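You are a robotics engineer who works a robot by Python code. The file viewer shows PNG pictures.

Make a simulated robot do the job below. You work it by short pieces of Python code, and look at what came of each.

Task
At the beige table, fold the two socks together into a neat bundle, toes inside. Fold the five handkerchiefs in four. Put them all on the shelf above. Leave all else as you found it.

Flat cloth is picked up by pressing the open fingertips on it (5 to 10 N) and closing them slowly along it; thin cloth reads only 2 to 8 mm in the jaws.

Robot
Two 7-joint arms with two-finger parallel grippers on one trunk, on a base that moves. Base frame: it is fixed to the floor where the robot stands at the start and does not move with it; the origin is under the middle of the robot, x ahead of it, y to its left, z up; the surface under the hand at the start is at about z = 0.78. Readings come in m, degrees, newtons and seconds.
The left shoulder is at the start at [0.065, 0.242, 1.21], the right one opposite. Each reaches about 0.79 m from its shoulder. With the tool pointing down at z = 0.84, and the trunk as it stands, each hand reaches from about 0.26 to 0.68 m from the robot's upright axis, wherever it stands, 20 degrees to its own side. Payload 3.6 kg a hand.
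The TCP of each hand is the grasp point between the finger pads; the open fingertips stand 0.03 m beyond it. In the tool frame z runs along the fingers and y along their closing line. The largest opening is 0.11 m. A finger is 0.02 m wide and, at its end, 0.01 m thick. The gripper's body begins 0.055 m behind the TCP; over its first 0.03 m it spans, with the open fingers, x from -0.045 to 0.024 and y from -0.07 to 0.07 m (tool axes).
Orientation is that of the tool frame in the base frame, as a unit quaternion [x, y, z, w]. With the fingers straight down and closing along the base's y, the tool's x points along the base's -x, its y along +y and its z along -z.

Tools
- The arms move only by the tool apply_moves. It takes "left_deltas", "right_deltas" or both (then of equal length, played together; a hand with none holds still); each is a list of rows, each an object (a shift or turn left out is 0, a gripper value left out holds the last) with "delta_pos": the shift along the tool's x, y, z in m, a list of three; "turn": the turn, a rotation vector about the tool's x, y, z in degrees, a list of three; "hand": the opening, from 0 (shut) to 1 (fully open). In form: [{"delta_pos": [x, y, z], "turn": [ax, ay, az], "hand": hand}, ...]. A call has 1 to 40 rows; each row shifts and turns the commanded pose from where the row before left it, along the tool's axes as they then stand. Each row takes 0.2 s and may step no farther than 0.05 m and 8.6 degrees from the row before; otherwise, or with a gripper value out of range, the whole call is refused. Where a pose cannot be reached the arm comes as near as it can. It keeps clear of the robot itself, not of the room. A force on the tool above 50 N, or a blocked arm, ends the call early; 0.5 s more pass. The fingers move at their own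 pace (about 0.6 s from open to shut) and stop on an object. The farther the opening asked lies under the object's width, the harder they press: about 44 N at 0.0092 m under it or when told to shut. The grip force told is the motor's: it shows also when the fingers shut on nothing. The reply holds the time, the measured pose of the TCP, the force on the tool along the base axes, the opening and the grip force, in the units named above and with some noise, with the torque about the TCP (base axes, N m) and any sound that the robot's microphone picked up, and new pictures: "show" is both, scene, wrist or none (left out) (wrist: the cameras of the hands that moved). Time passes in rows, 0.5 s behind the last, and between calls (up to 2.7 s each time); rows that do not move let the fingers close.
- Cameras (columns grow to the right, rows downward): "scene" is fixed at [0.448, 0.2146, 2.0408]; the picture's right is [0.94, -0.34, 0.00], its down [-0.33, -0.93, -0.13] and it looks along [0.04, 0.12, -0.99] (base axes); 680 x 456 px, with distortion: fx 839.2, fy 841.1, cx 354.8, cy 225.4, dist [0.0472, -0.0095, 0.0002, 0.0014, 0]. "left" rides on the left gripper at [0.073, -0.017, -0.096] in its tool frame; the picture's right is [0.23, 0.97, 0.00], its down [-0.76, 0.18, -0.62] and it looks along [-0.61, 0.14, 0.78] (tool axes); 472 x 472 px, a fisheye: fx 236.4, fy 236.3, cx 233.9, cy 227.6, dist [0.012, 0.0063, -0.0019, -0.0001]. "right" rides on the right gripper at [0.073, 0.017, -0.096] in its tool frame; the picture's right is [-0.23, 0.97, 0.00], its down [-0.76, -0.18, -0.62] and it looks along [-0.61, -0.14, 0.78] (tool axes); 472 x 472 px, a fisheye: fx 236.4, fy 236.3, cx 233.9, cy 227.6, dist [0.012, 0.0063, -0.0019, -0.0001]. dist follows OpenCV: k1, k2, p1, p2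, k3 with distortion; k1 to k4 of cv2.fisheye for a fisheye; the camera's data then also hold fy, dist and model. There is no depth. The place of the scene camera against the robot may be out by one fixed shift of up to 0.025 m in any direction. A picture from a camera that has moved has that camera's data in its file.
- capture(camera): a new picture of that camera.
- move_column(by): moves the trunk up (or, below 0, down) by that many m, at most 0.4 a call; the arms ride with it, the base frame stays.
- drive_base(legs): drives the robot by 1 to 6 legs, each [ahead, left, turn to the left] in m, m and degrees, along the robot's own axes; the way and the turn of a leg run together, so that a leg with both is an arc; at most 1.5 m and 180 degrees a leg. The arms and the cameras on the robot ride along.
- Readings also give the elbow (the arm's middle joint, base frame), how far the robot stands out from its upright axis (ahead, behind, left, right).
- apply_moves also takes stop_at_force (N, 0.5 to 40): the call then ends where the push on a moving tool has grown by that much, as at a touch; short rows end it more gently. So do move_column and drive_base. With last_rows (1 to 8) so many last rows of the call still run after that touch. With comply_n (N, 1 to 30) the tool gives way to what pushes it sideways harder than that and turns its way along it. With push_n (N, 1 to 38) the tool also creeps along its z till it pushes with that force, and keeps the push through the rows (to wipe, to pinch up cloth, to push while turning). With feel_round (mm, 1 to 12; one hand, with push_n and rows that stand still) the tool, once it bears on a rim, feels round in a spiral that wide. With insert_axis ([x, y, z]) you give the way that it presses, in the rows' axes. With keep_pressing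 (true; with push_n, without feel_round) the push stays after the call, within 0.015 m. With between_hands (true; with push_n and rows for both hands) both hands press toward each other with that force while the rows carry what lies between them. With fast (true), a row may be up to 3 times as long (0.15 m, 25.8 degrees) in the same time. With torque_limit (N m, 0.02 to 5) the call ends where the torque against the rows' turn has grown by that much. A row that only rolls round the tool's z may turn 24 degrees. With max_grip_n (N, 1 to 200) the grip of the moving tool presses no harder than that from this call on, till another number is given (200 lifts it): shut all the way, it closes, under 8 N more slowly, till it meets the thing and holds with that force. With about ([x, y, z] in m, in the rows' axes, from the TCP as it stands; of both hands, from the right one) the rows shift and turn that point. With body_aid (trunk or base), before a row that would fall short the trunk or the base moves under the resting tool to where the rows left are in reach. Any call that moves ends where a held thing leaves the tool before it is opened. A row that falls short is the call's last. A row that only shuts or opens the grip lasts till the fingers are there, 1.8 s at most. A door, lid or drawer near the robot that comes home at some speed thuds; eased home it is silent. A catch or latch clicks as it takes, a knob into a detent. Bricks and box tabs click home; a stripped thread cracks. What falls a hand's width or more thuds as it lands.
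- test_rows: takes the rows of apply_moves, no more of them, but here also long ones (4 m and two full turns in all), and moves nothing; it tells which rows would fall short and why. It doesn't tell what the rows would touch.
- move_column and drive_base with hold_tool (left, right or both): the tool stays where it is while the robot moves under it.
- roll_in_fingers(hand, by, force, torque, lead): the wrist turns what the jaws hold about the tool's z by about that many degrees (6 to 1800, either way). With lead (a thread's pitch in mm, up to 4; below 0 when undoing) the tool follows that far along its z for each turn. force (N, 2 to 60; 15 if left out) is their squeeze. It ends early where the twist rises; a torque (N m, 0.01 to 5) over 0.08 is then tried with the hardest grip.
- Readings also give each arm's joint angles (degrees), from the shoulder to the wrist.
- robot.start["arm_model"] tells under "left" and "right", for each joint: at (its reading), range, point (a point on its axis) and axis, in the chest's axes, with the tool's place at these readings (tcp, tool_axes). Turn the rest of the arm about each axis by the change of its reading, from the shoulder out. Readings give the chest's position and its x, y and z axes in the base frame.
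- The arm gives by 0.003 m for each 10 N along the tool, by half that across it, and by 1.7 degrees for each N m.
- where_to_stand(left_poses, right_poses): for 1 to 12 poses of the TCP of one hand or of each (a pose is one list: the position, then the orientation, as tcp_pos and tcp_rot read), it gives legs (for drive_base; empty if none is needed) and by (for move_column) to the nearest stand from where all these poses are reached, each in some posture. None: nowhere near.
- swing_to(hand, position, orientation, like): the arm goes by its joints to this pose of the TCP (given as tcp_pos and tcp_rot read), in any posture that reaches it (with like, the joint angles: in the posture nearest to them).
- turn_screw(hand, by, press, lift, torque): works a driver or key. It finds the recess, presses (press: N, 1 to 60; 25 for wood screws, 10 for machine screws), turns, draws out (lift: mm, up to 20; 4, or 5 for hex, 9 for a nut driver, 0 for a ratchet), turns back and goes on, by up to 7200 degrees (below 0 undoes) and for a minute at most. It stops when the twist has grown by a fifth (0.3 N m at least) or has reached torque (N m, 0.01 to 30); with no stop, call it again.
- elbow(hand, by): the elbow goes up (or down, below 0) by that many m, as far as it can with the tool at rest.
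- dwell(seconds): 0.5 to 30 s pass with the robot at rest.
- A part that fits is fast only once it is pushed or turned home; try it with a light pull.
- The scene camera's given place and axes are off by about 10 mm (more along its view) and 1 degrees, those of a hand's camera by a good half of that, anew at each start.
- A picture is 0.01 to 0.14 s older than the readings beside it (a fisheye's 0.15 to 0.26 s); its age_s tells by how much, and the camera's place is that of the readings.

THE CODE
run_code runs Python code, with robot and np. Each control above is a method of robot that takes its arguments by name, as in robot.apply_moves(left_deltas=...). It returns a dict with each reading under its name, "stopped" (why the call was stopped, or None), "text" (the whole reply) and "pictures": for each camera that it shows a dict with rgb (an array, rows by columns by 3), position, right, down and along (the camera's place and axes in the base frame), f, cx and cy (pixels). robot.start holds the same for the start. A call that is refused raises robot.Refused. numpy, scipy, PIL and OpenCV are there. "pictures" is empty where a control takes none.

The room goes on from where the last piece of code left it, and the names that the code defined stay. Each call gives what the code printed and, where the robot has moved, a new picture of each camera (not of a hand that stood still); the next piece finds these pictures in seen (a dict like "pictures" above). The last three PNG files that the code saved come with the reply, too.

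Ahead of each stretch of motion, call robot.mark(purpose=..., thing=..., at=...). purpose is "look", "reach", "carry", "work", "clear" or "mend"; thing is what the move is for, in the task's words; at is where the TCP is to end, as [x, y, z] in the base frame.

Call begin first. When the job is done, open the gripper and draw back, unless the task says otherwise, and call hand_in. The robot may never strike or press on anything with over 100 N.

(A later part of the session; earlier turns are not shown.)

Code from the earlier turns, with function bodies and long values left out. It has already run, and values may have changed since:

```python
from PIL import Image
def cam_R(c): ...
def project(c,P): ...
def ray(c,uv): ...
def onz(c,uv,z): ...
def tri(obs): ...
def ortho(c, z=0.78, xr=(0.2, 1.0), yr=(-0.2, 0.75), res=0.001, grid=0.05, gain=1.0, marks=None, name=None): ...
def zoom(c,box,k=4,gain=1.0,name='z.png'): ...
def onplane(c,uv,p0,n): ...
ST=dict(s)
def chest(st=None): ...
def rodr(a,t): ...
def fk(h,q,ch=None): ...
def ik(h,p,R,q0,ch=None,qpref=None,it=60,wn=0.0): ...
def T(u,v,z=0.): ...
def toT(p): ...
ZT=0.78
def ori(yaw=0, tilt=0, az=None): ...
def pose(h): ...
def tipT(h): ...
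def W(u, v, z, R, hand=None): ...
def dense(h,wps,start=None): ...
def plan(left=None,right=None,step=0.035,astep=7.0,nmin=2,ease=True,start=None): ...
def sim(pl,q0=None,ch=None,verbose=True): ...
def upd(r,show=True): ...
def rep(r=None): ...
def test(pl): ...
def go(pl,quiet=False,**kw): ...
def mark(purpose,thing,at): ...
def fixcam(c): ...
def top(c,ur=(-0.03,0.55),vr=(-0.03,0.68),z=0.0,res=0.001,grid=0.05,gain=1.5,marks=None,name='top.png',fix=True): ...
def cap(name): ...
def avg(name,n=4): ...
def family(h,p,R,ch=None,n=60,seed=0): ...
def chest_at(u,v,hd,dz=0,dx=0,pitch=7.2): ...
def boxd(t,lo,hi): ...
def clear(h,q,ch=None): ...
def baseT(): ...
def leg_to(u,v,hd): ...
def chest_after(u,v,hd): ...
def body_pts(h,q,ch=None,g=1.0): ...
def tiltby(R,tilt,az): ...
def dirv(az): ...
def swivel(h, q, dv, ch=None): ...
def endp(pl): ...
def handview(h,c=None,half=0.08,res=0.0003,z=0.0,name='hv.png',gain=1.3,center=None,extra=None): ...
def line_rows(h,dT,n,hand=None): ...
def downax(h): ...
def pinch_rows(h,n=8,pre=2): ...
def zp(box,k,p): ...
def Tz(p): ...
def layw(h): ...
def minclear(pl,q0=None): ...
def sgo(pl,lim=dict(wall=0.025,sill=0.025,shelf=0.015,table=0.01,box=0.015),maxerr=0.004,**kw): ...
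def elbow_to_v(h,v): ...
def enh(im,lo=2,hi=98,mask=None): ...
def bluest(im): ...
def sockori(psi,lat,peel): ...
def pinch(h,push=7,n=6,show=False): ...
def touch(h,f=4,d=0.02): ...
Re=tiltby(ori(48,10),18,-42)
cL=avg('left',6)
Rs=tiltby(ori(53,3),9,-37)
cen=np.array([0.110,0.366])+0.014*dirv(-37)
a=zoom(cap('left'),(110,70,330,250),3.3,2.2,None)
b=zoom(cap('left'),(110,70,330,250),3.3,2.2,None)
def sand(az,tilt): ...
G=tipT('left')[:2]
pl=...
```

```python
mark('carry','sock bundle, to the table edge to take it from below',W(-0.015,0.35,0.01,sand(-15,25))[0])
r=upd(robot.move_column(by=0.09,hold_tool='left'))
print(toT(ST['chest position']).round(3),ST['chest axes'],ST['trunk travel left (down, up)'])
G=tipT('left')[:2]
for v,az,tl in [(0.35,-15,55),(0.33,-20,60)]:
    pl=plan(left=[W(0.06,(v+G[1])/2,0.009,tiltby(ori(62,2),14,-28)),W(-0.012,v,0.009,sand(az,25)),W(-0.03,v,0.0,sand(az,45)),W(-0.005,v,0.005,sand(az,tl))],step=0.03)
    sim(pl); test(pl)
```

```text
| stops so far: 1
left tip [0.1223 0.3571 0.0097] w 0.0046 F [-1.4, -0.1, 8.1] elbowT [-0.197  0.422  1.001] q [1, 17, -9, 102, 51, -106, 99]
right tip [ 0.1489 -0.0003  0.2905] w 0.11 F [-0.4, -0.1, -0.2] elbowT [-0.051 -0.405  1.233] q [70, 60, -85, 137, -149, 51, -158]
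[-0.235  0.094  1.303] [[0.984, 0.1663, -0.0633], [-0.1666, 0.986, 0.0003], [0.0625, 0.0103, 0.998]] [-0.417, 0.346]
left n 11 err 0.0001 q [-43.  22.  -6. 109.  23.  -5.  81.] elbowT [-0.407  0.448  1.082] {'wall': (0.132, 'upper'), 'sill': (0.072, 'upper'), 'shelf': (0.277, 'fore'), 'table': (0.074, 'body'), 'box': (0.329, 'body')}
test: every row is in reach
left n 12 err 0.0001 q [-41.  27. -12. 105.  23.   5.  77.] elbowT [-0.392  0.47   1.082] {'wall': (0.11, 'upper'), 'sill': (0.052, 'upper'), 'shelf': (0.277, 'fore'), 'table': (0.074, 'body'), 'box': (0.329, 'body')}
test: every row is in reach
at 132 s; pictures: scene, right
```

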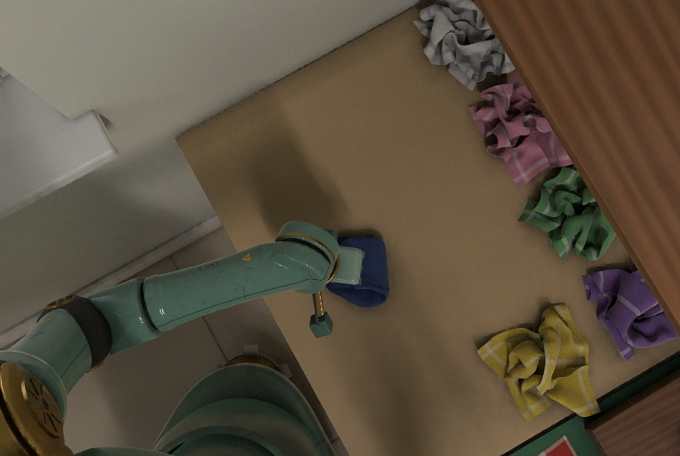

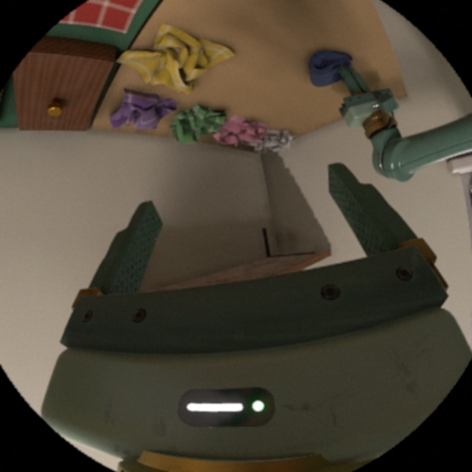

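```python
pl=plan(left=[W(0.10,0.358,0.0125,tiltby(ori(57,3),11,-33)),W(0.04,0.353,0.014,tiltby(ori(68,1),17,-22)),W(-0.017,0.347,0.016,sand(-14,24))],step=0.018,astep=5)
sim(pl); sgo(pl)
cL=avg('left',3)
Image.fromarray(bluest(zoom(cL,(60,50,360,280),3,2,None))).save('z1.png')
Image.fromarray(bluest(top(avg('scene',6),ur=(-0.06,0.14),vr=(0.24,0.44),res=0.0004,z=0.012,gain=2,name=None,grid=0.02))).save('z2.png')
```

```text
left n 10 err 0.0001 q [-36.  13.  -1. 126.  32. -72. 104.] elbowT [-0.386  0.406  1.049] {'wall': (0.157, 'upper'), 'sill': (0.085, 'upper'), 'shelf': (0.277, 'fore'), 'table': (0.077, 'body'), 'box': (0.329, 'body')}
  | left joints allow a turn about the tool's z of: [360.0, -40.0]
  | stops so far: 1
left tip [-0.0182  0.3477  0.014 ] w 0.0044 F [-0.4, 0.2, 0.1] elbowT [-0.386  0.404  1.049] q [-36, 12, 0, 126, 32, -73, 103]
right tip [ 1.493e-01 -2.000e-04  2.908e-01] w 0.11 F [-0.2, -0.2, -0.1] elbowT [-0.051 -0.405  1.233] q [70, 60, -85, 137, -149, 51, -158]
at 135 s; pictures: scene, left, z1.png, z2.png
```

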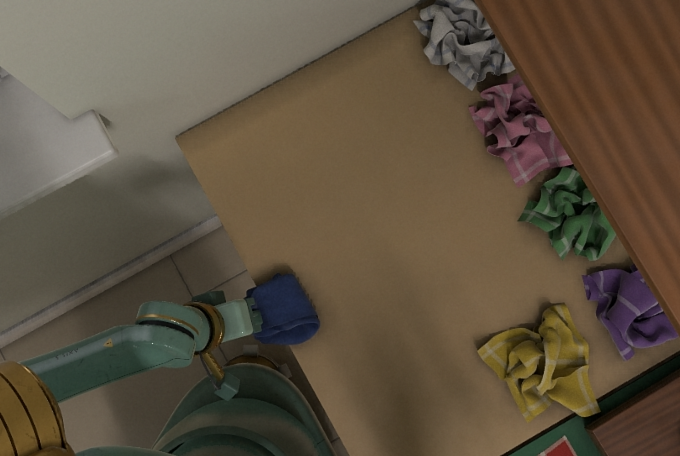

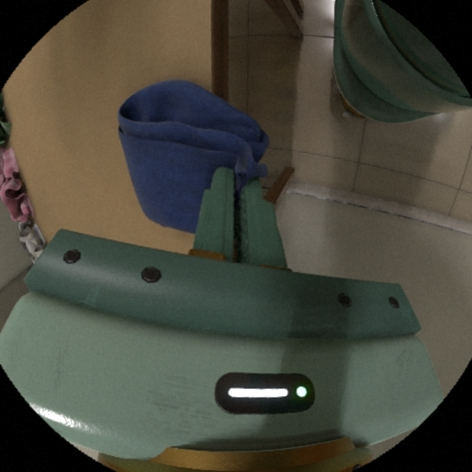

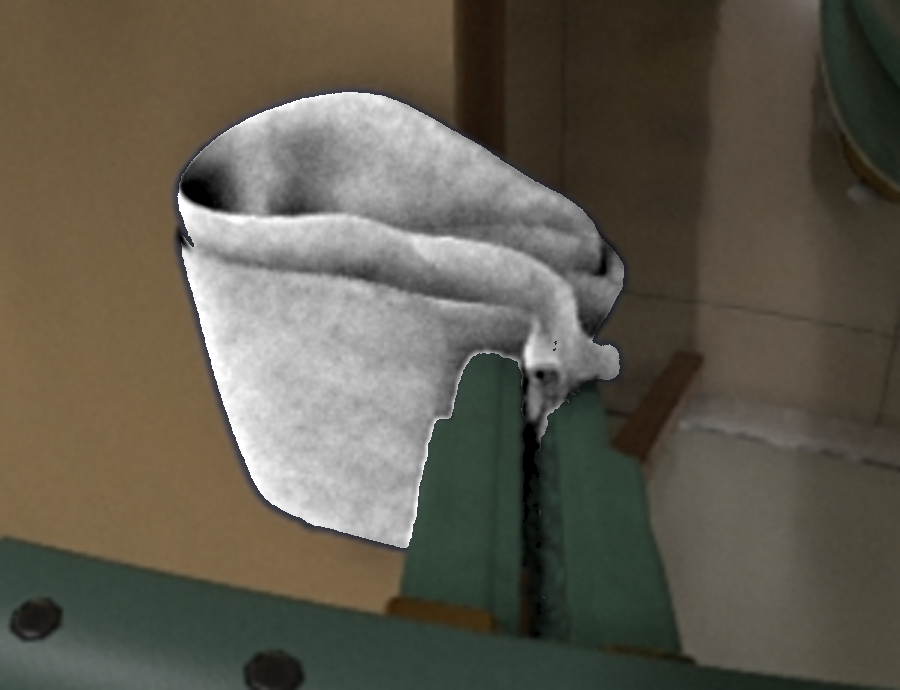

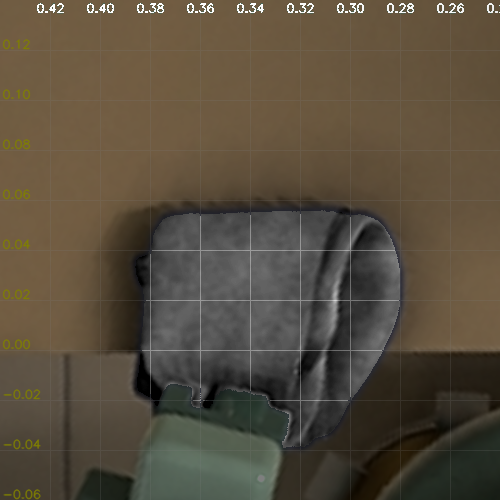

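```python
pl=plan(left=[W(-0.003,0.347,0.0125,sand(-8,34))],step=0.005,astep=3)
sgo(pl)
cL=avg('left',3)
Image.fromarray(bluest(zoom(cL,(60,50,360,280),3,2,None))).save('z1.png')
Image.fromarray(bluest(top(avg('scene',6),ur=(-0.06,0.14),vr=(0.24,0.44),res=0.0004,z=0.012,gain=2,name=None,grid=0.02))).save('z2.png')
```

```text
| left joints allow a turn about the tool's z of: [360.0, -40.0]
  | stops so far: 1
left tip [-0.0024  0.3467  0.0126] w 0.0044 F [-1.2, -0.4, 0.4] elbowT [-0.403  0.382  1.056] q [-39, 8, 0, 122, 23, -53, 100]
right tip [ 1.492e-01 -1.000e-04  2.908e-01] w 0.11 F [-0.2, 0.0, 0.1] elbowT [-0.051 -0.405  1.233] q [70, 60, -85, 137, -149, 51, -158]
at 137 s; pictures: scene, left, z1.png, z2.png
```

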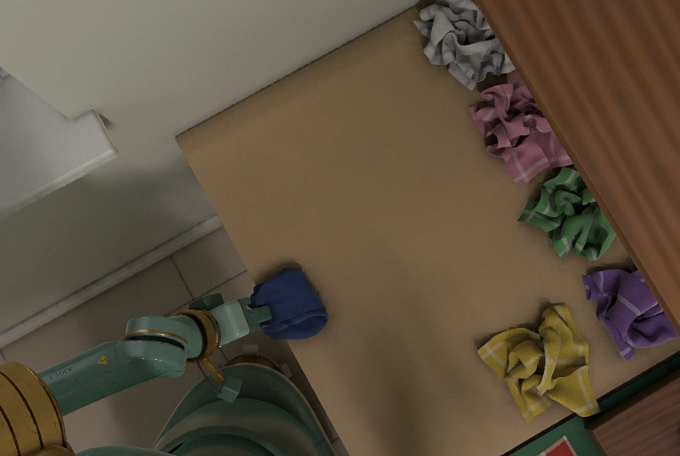

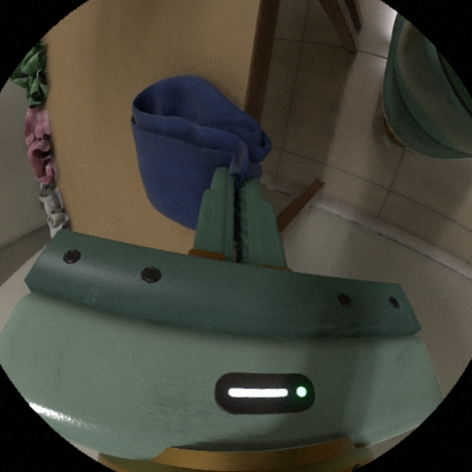

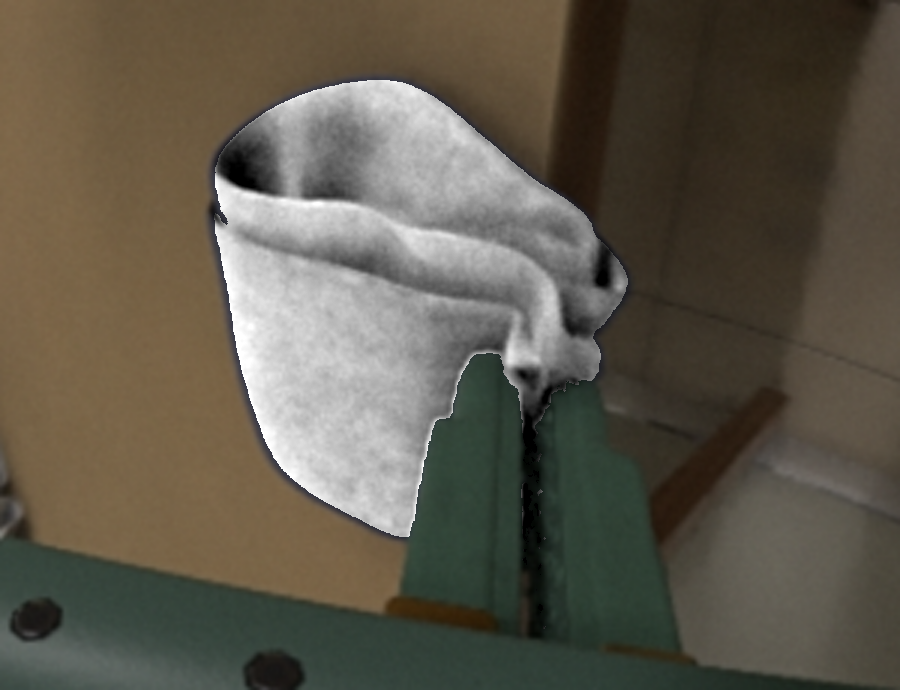

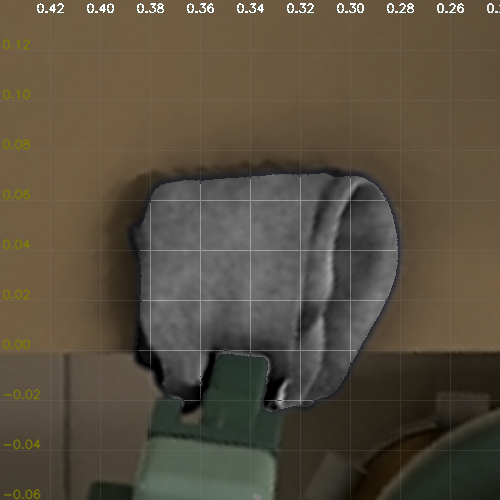

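```python
def lowtip(u,v,z,az,tl,w):
    # waypoint given by the place of the lower pad's tip edge
    R=sand(az,tl); n=np.array([*(np.cos(np.radians(tl))*dirv(az)),np.sin(np.radians(tl))])
    c=np.array([u,v,z])+n*w/2
    return W(*c,R,w/0.11)
mark('reach','sock bundle (from above and below)',lowtip(-0.007,0.348,-0.012,-6,55,0.05)[0])
sgo(plan(left=[lowtip(-0.005,0.347,0.0125,-8,34,0.02)],nmin=2,ease=False),quiet=True)
pl=plan(left=[lowtip(-0.022,0.348,0.018,-7,42,0.035),lowtip(-0.040,0.35,0.008,-6,50,0.05),lowtip(-0.036,0.35,-0.012,-6,55,0.058),lowtip(-0.008,0.348,-0.014,-6,55,0.058)],step=0.012,astep=5)
sim(pl); test(pl); sgo(pl)
zoom(cap('left'),(90,60,360,280),3.5,2.2,'z1.png');
```

```text
left n 9 err 0.0002 q [-42.   9.  -2. 111.  12. -11.  89.] elbowT [-0.416  0.386  1.068] {'wall': (0.193, 'upper'), 'sill': (0.125, 'upper'), 'shelf': (0.436, 'body'), 'table': (0.079, 'body'), 'box': (0.428, 'cam')}
test: every row is in reach
  | left joints allow a turn about the tool's z of: [360.0, -120.0]
  | stops so far: 1
left tip [0.0093 0.3463 0.0097] w 0.0578 F [-0.9, -0.2, -0.4] elbowT [-0.416  0.387  1.068] q [-42, 10, -2, 111, 13, -11, 88]
right tip [ 1.493e-01 -1.000e-04  2.908e-01] w 0.11 F [-0.7, 0.0, 0.1] elbowT [-0.051 -0.405  1.233] q [70, 60, -85, 137, -149, 51, -158]
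at 140 s; pictures: scene, left, z1.png
```

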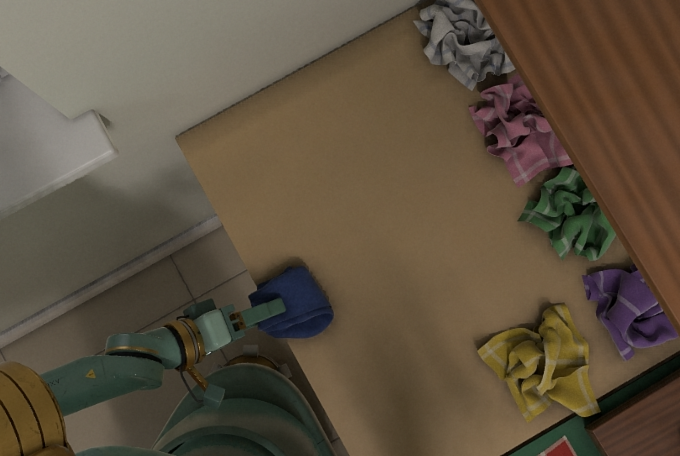

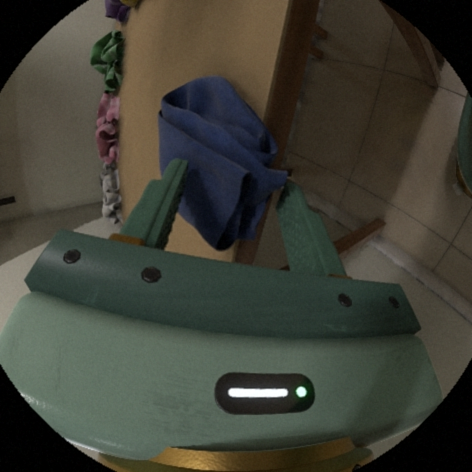

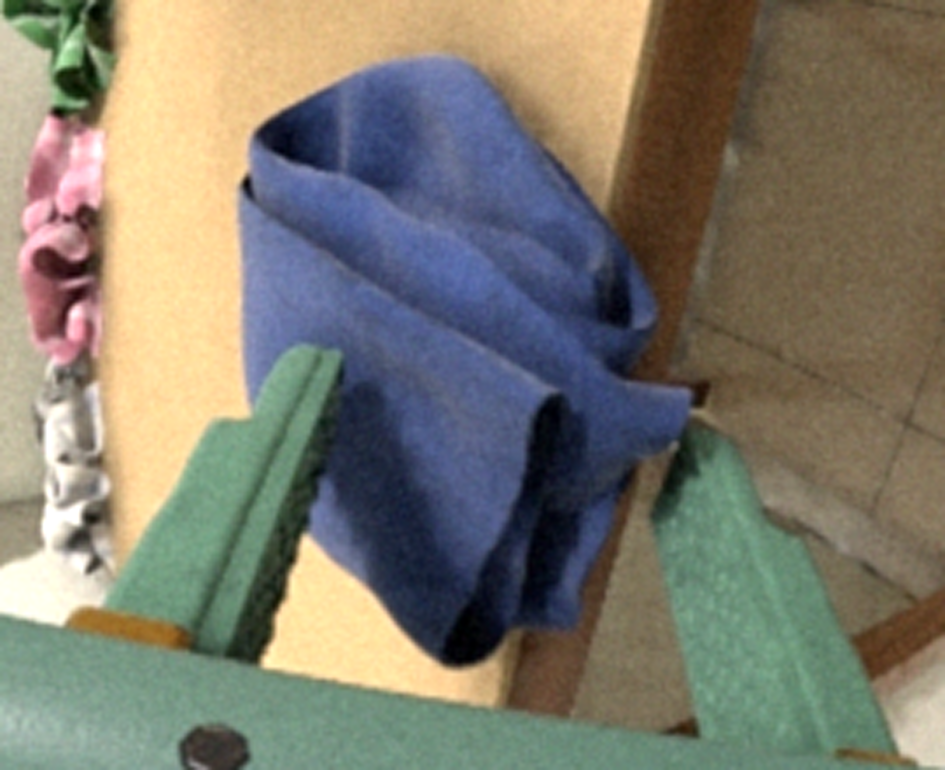

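```python
cL=cap('left')
print(Tz(onz(cL,[zp((90,60),3.5,(650,0)),zp((90,60),3.5,(612,205)),zp((90,60),3.5,(506,700))],ZT+0.002)).round(4))
pl=plan(left=[lowtip(-0.007,0.348,-0.008,-6,55,0.038),lowtip(-0.006,0.348,-0.002,-6,55,0.02),lowtip(-0.004,0.348,0.003,-6,55,0.009)],step=0.003,nmin=6,ease=False)
pl['left']['rows'].append({'hand':0.0}); pl['left']['g'][-1]=0
sgo(pl); print(ST['left_grasp_force'])
zoom(cap('left'),(90,60,360,280),3.5,2.2,'z1.png');
```

```text
[[0.0048 0.2637 0.002 ]
 [0.0039 0.2972 0.002 ]
 [0.0039 0.3985 0.002 ]]
  | left joints allow a turn about the tool's z of: [360.0, -140.0]
  | stops so far: 1
left tip [-0.0014  0.3469  0.0086] w 0.0083 F [-0.5, -0.5, 5.1] elbowT [-0.423  0.386  1.073] q [-44, 9, -2, 110, 12, -7, 87]
right tip [ 0.149  -0.0003  0.2907] w 0.11 F [-0.8, -0.1, 0.2] elbowT [-0.051 -0.405  1.233] q [70, 60, -85, 137, -149, 51, -158]
30.0
at 142 s; pictures: scene, left, z1.png
```

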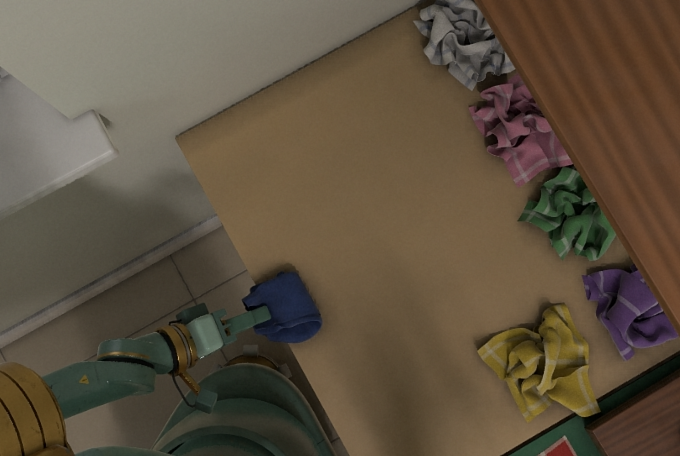

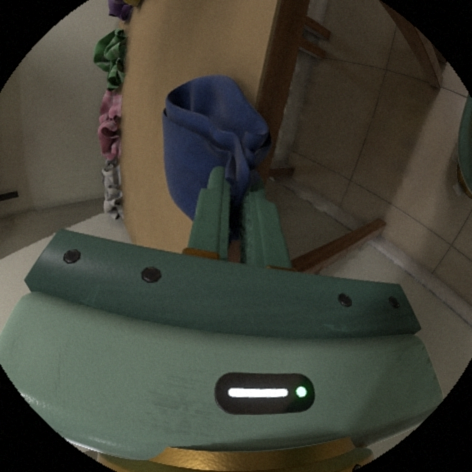

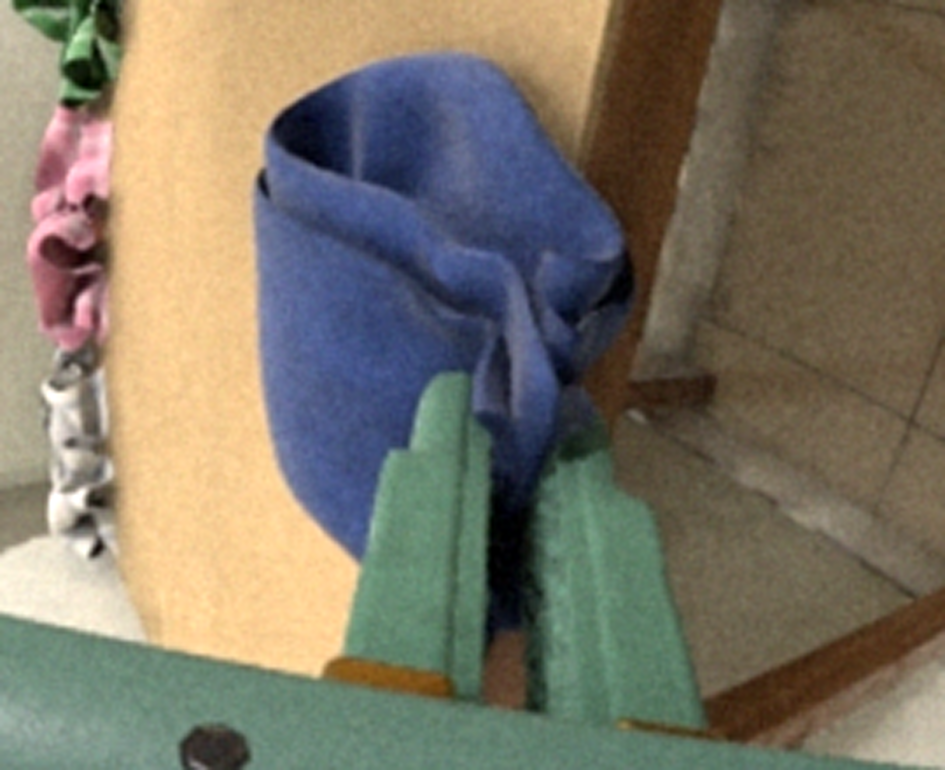

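```python
Rsh=sand(3,58)
pl=plan(left=[W(0.01,0.348,0.04,sand(-5,56)),W(0.10,0.36,0.09,sand(-3,58)),W(0.20,0.39,0.16,sand(0,60))],step=0.03)
mark('carry','sock bundle, to the shelf',W(0.41,0.52,0.445,Rsh)[0])
sim(pl); test(pl); sgo(pl)
zoom(cap('left'),(90,40,360,260),3.5,2.2,'z1.png'); zoom(cap('right'),(230,40,400,190),5,1.6,'z2.png');
```

```text
left n 11 err 0.0002 q [-13.   8.   6. 122.  25. -54. 103.] elbowT [-0.275  0.381  0.999] {'wall': (0.195, 'upper'), 'sill': (0.127, 'upper'), 'shelf': (0.247, 'body'), 'table': (0.07, 'body'), 'box': (0.357, 'cam')}
test: every row is in reach
  | left joints allow a turn about the tool's z of: [360.0, -30.0]
  | stops so far: 1
left tip [0.2015 0.3908 0.1562] w 0.0077 F [-0.8, -0.3, -0.7] elbowT [-0.272  0.38   0.998] q [-13, 8, 6, 122, 25, -55, 103]
right tip [ 1.493e-01 -2.000e-04  2.907e-01] w 0.11 F [-0.1, -0.1, 0.1] elbowT [-0.051 -0.405  1.233] q [70, 60, -85, 137, -149, 51, -158]
at 145 s; pictures: scene, left, z1.png, z2.png
```

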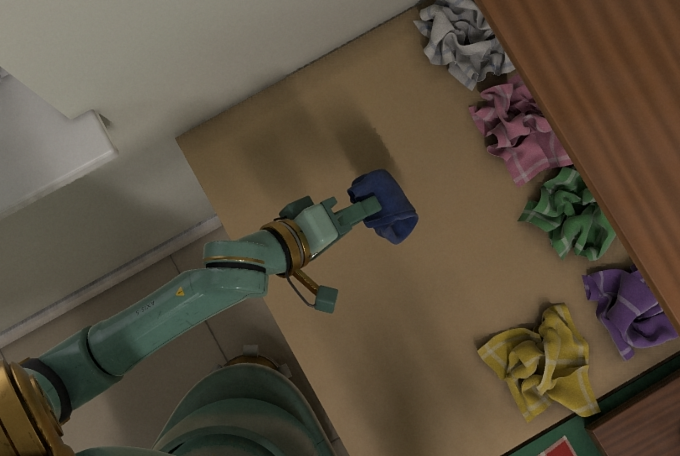

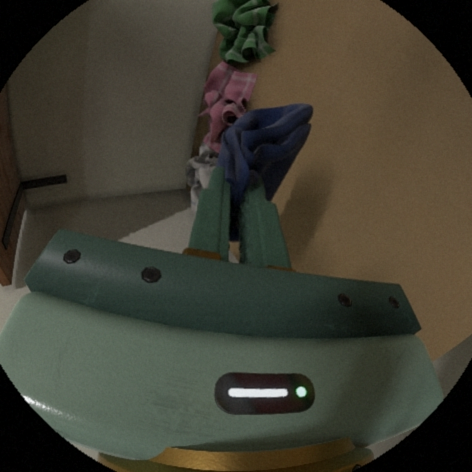

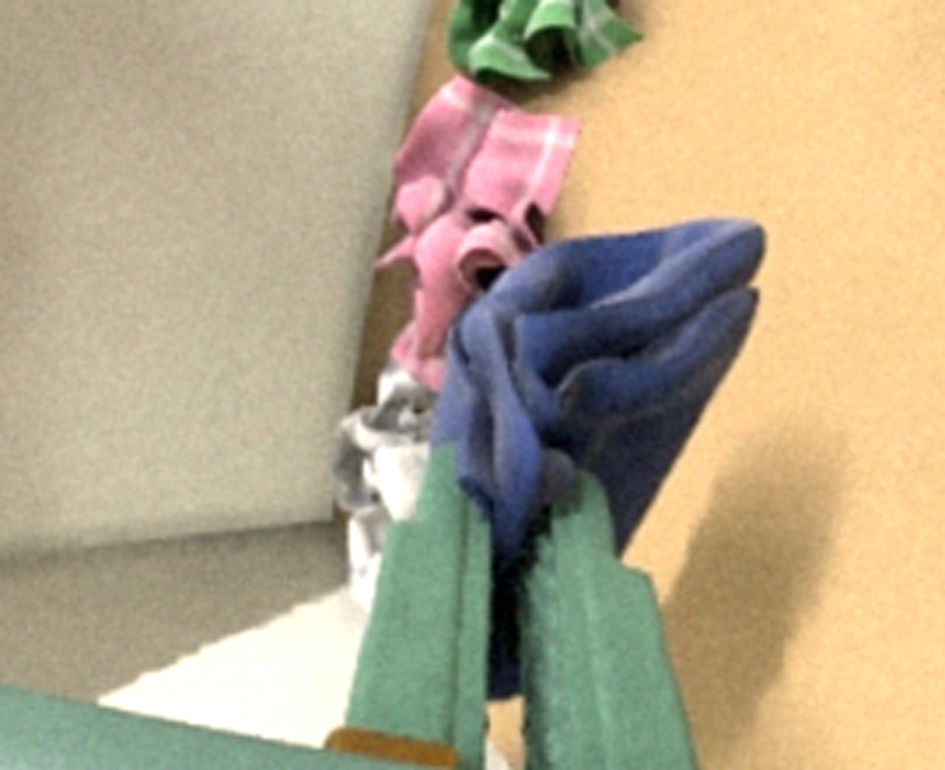

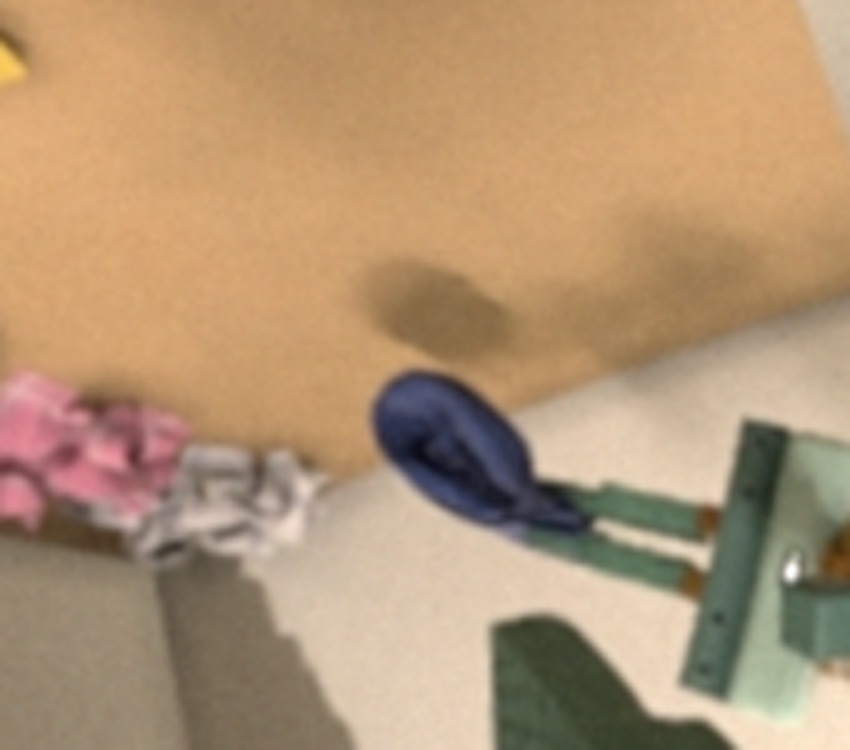

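```python
Rsh=sand(8,62)
pl=plan(left=[W(0.25,0.44,0.34,sand(3,62)),W(0.285,0.49,0.50,sand(6,62)),W(0.37,0.525,0.535,Rsh),W(0.465,0.545,0.52,Rsh)],step=0.035)
sim(pl); test(pl); sgo(pl)
zoom(cap('left'),(0,0,472,300),2.5,1.5,'z1.png');
```

```text
left n 18 err 0.0000 q [ 70.  25.  -1.  68.  44. -88. 113.] elbowT [0.057 0.467 1.217] {'wall': (0.068, 'body'), 'sill': (0.067, 'upper'), 'shelf': (0.064, 'body'), 'table': (0.136, 'body'), 'box': (0.355, 'cam')}
test: every row is in reach
  | left joints allow a turn about the tool's z of: [300.0, -150.0]
  | stops so far: 1
left tip [0.4639 0.5442 0.5204] w 0.0076 F [-0.3, 0.2, -0.2] elbowT [0.056 0.469 1.215] q [70, 26, -2, 69, 45, -88, 114]
right tip [ 0.1498 -0.0003  0.2909] w 0.11 F [-0.1, 0.5, 0.3] elbowT [-0.051 -0.405  1.233] q [70, 60, -85, 137, -149, 51, -158]
at 149 s; pictures: scene, left, z1.png
```

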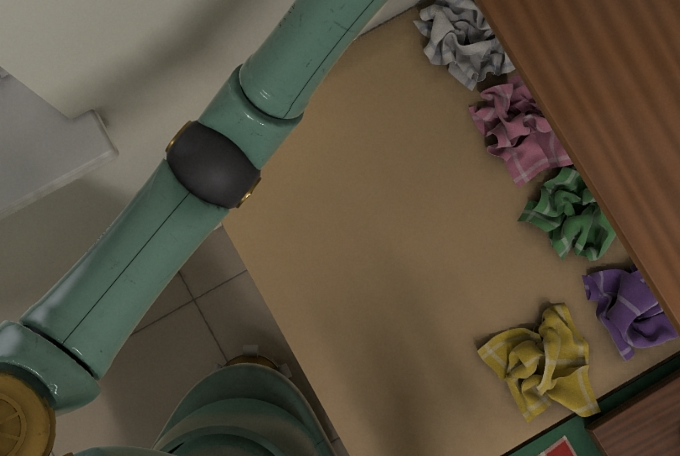

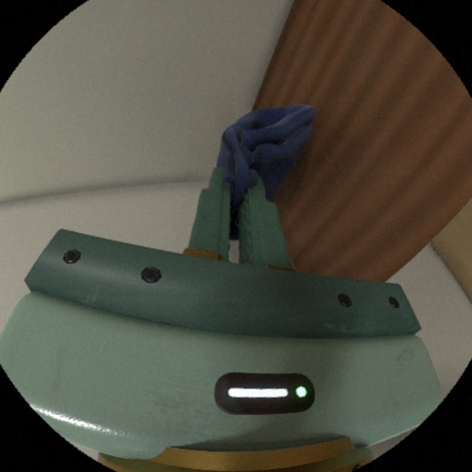

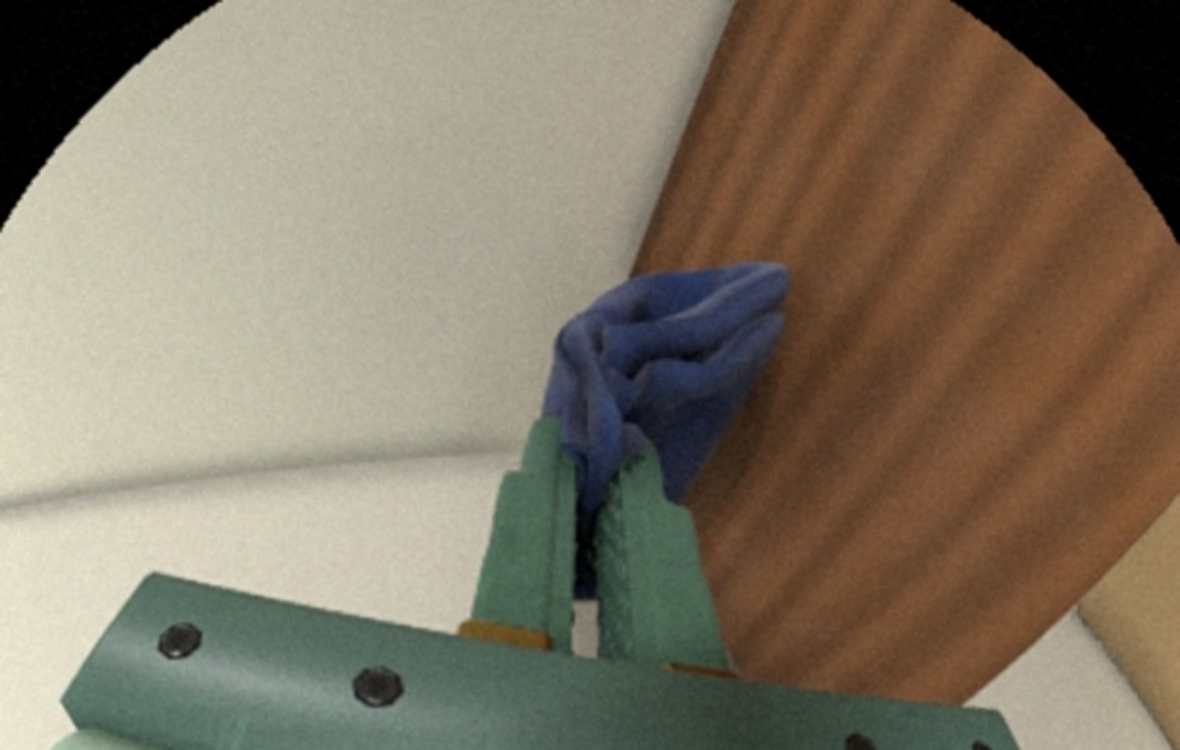

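```python
cL=cap('left')
print('front',Tz(onz(cL,np.array([(1178,495),(970,700)])/2.5-0.3,ZT+0.43)).round(3).tolist(),'back',Tz(onz(cL,np.array([(735,0),(632,275)])/2.5-0.3,ZT+0.43)).round(3).tolist())
Rsh=sand(6,58)
pl=plan(left=[W(0.458,0.545,0.495,sand(7,60)),W(0.44,0.545,0.468,Rsh),W(0.43,0.545,0.455,Rsh)],step=0.018)
sim(pl); sgo(pl)
touch('left',f=2.5,d=0.02)
zoom(cap('left'),(90,40,400,280),3,2.2,'z1.png');
```

```text
front [[0.375, 0.469, 0.43], [0.375, 0.552, 0.43]] back [[0.605, 0.395, 0.43], [0.603, 0.535, 0.43]]
left n 6 err 0.0002 q [ 58.  27.   2.  79.  51. -93. 115.] elbowT [0.028 0.479 1.165] {'wall': (0.065, 'body'), 'sill': (0.113, 'upper'), 'shelf': (0.039, 'body'), 'table': (0.313, 'upper'), 'box': (0.527, 'upper')}
  | left joints allow a turn about the tool's z of: [310.0, -170.0]
  | stops so far: 1
left tip [0.4302 0.5448 0.4552] w 0.0076 F [-0.8, 0.0, 0.2] elbowT [0.027 0.481 1.166] q [58, 28, 1, 80, 51, -93, 116]
right tip [ 0.1498 -0.0003  0.2909] w 0.11 F [0.0, 0.5, 0.4] elbowT [-0.051 -0.405  1.233] q [70, 60, -85, 137, -149, 51, -158]
left touch: tip [0.4298 0.5441 0.4431] F [-0.8, -0.5, 1.6] stopped
at 153 s; pictures: scene, left, z1.png
```

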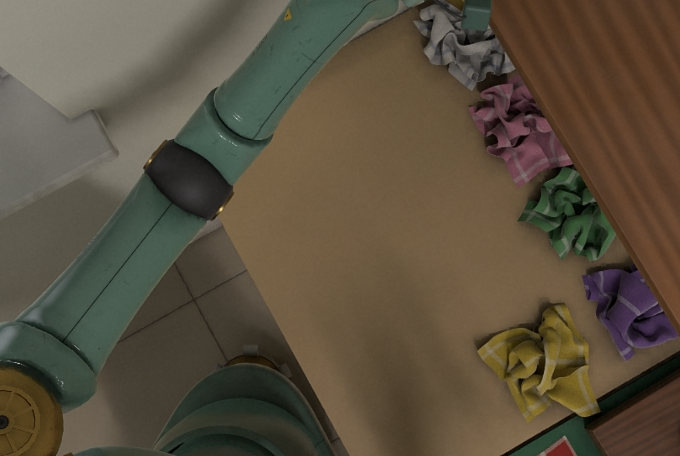

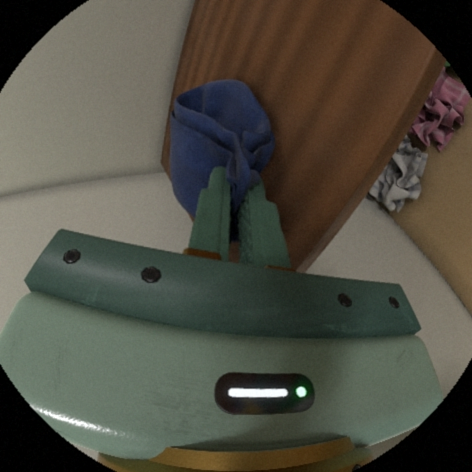

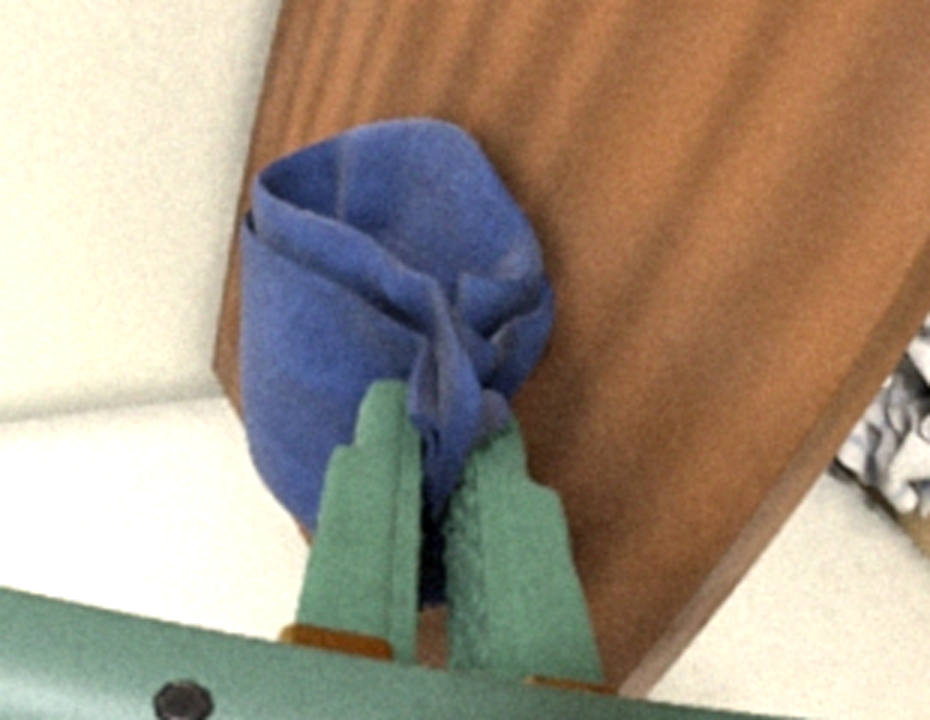

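```python
mark('clear','sock bundle',W(0.35,0.535,0.485,Rsh)[0])
sgo(plan(left=[lowtip(0.427,0.544,0.4425,6,58,0.03)],nmin=3,ease=False),quiet=True)
pl=plan(left=[lowtip(0.40,0.541,0.443,6,58,0.034),lowtip(0.345,0.535,0.47,6,58,0.034)],step=0.02)
sgo(pl)
cL=avg('left',5); Image.fromarray(bluest(zoom(cL,(120,30,360,260),4,2.2,None))).save('z1.png')
Image.fromarray(top(cL,ur=(0.35,0.62),vr=(0.40,0.66),z=0.44,res=0.0005,gain=2,name=None,grid=0.02)).save('z2.png')
```

```text
| left joints allow a turn about the tool's z of: [310.0, -180.0]
  | stops so far: 1
left tip [0.354  0.536  0.4847] w 0.0341 F [-0.8, 0.1, 0.1] elbowT [0.006 0.492 1.143] q [52, 30, 8, 100, 62, -113, 128]
right tip [ 0.1497 -0.0003  0.2909] w 0.11 F [-0.1, -0.1, 0.1] elbowT [-0.051 -0.405  1.233] q [70, 60, -85, 137, -149, 51, -158]
at 156 s; pictures: scene, left, z1.png, z2.png
```

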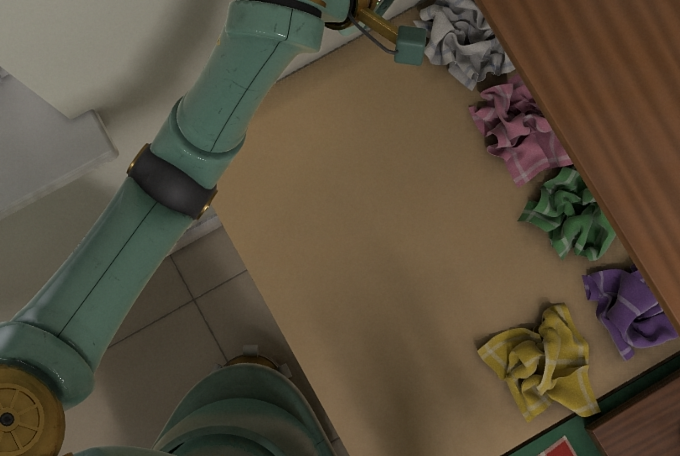

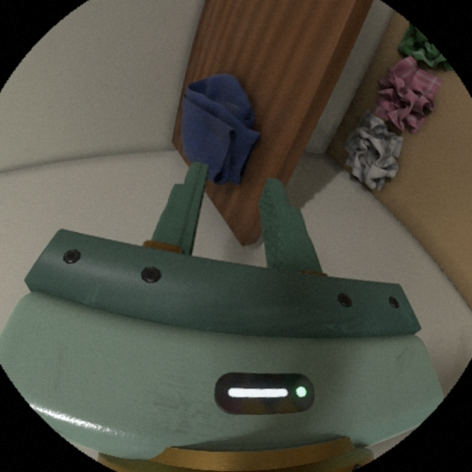

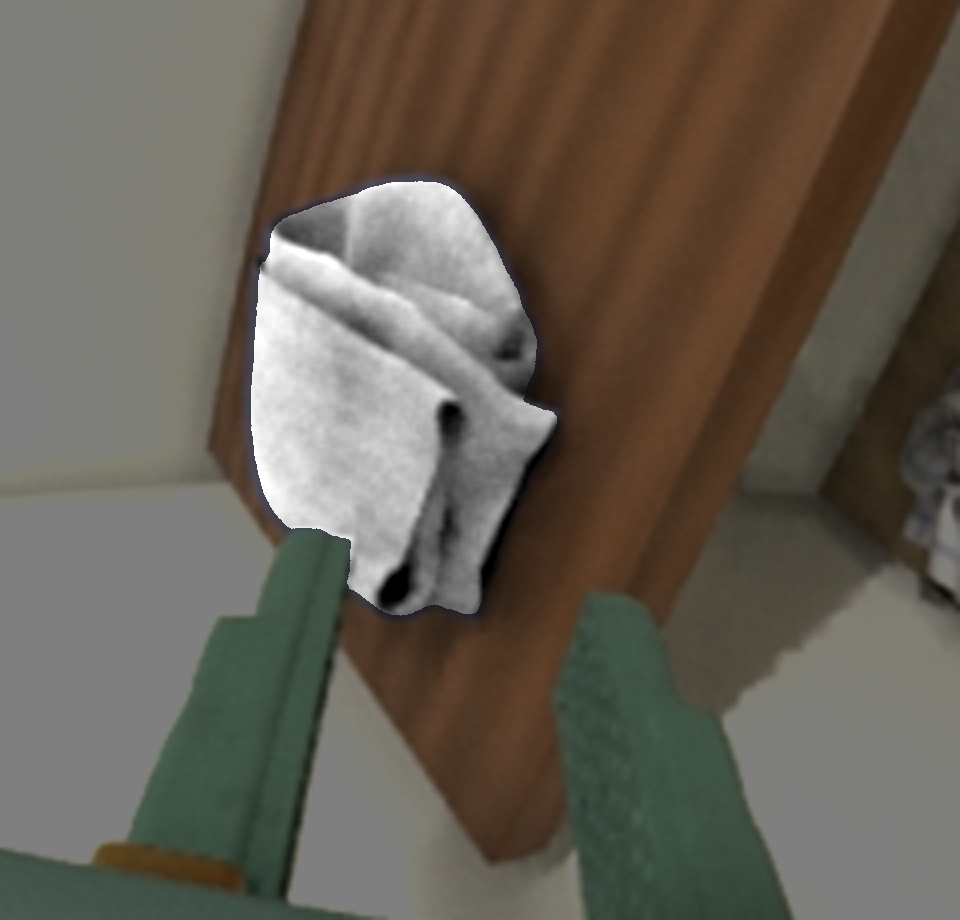

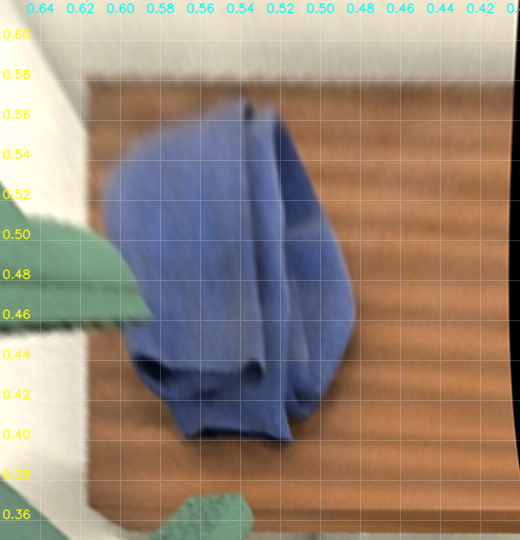

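```python
cS=avg('scene',16)
top(cS,ur=(0.2,0.54),vr=(-0.04,0.32),res=0.00033,z=0.01,gain=1.9,grid=0.02,name='z1.png')
top(cS,ur=(0.36,0.54),vr=(0.28,0.66),res=0.0003,z=0.01,gain=2.0,grid=0.02,name='z2.png')
zoom(avg('right',6),(100,10,310,160),5,1.3,'z3.png');
```

```text
at 156 s; pictures: z1.png, z2.png, z3.png
```

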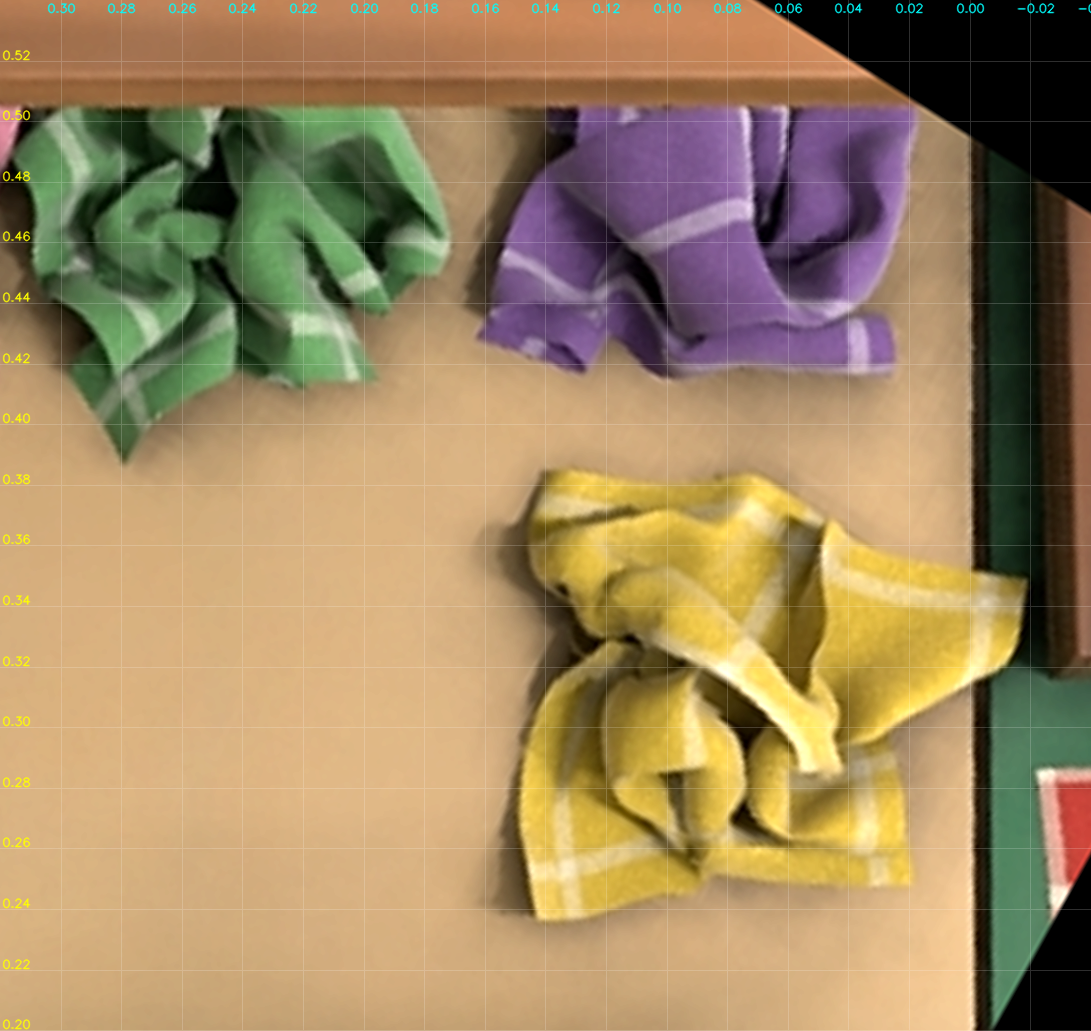

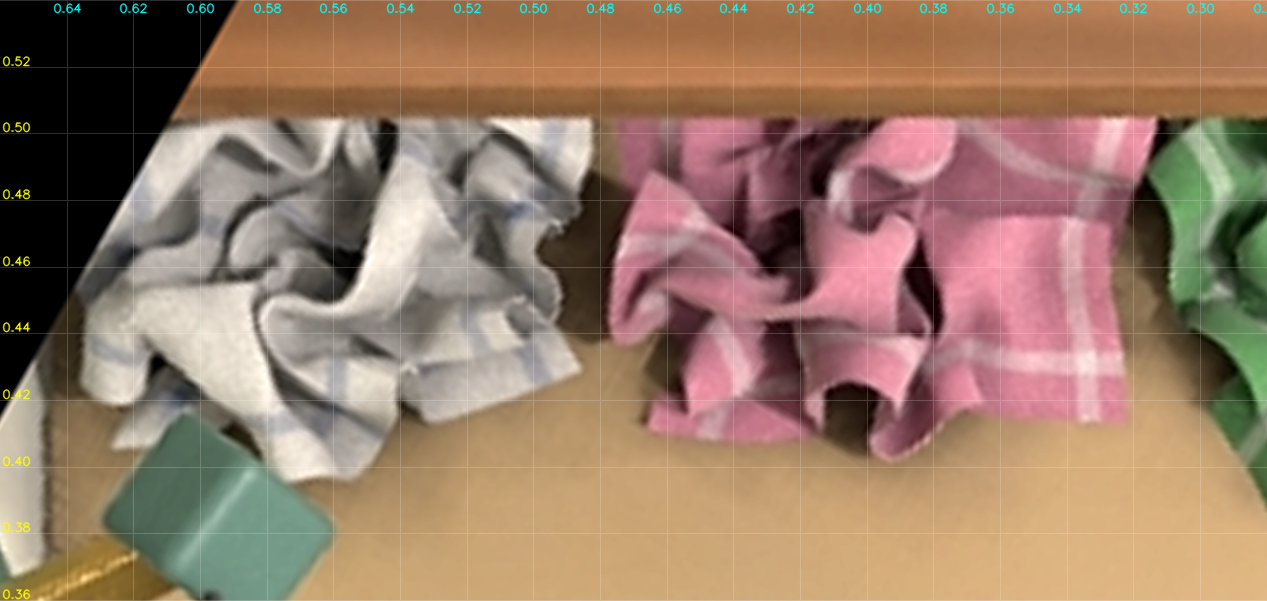

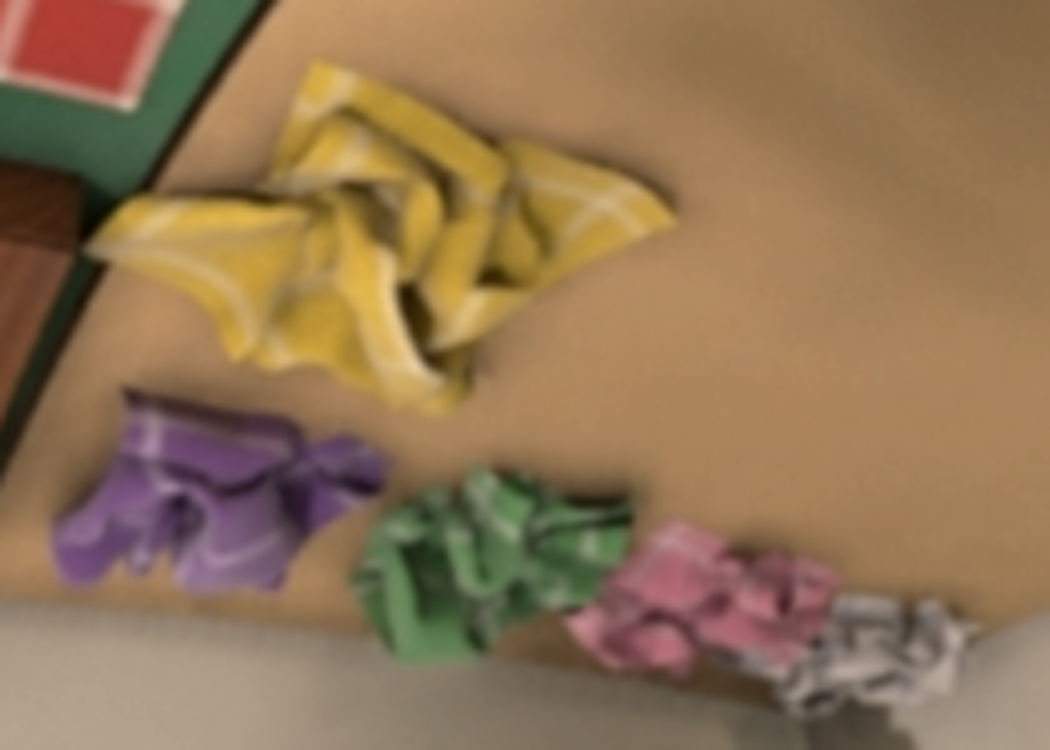

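```python
def RL(fwd=0,lean=10,dy=0): return tiltby(ori(-90+dy,lean),fwd,dy)
def RR(fwd=0,lean=10,dy=0): return tiltby(ori(90+dy,lean),fwd,dy)
pl=plan(left=[W(0.29,0.47,0.42,tiltby(ori(50,0),45,0)),W(0.25,0.33,0.28,tiltby(ori(-20,0),28,0)),W(0.225,0.15,0.155,RL(12,12),0.25)],
        right=[W(0.18,0.0,0.26,ori(58,40)),W(0.21,0.01,0.21,ori(72,25)),W(0.235,0.02,0.155,RR(12,12),0.25)],step=0.045,astep=8)
q=sim(pl); test(pl)
```

```text
left n 149 err 0.5978 q [125. -22. 146. 109. -85. -38. 171.] elbowT [0.049 0.232 1.436] {'wall': (0.027, 'cam'), 'sill': (0.038, 'upper'), 'shelf': (0.09, 'cam'), 'table': (0.18, 'upper'), 'box': (0.203, 'cam')}
right n 149 err 0.0684 q [ 110.    9. -146.   94.  -90.   26. -171.] elbowT [ 0.088 -0.183  1.367] {'wall': (0.579, 'body'), 'sill': (0.548, 'body'), 'shelf': (0.127, 'fore'), 'table': (0.225, 'body'), 'box': (0.099, 'body')}
more than 40 rows
test: every row is in reach
at 156 s; pictures: scene
```

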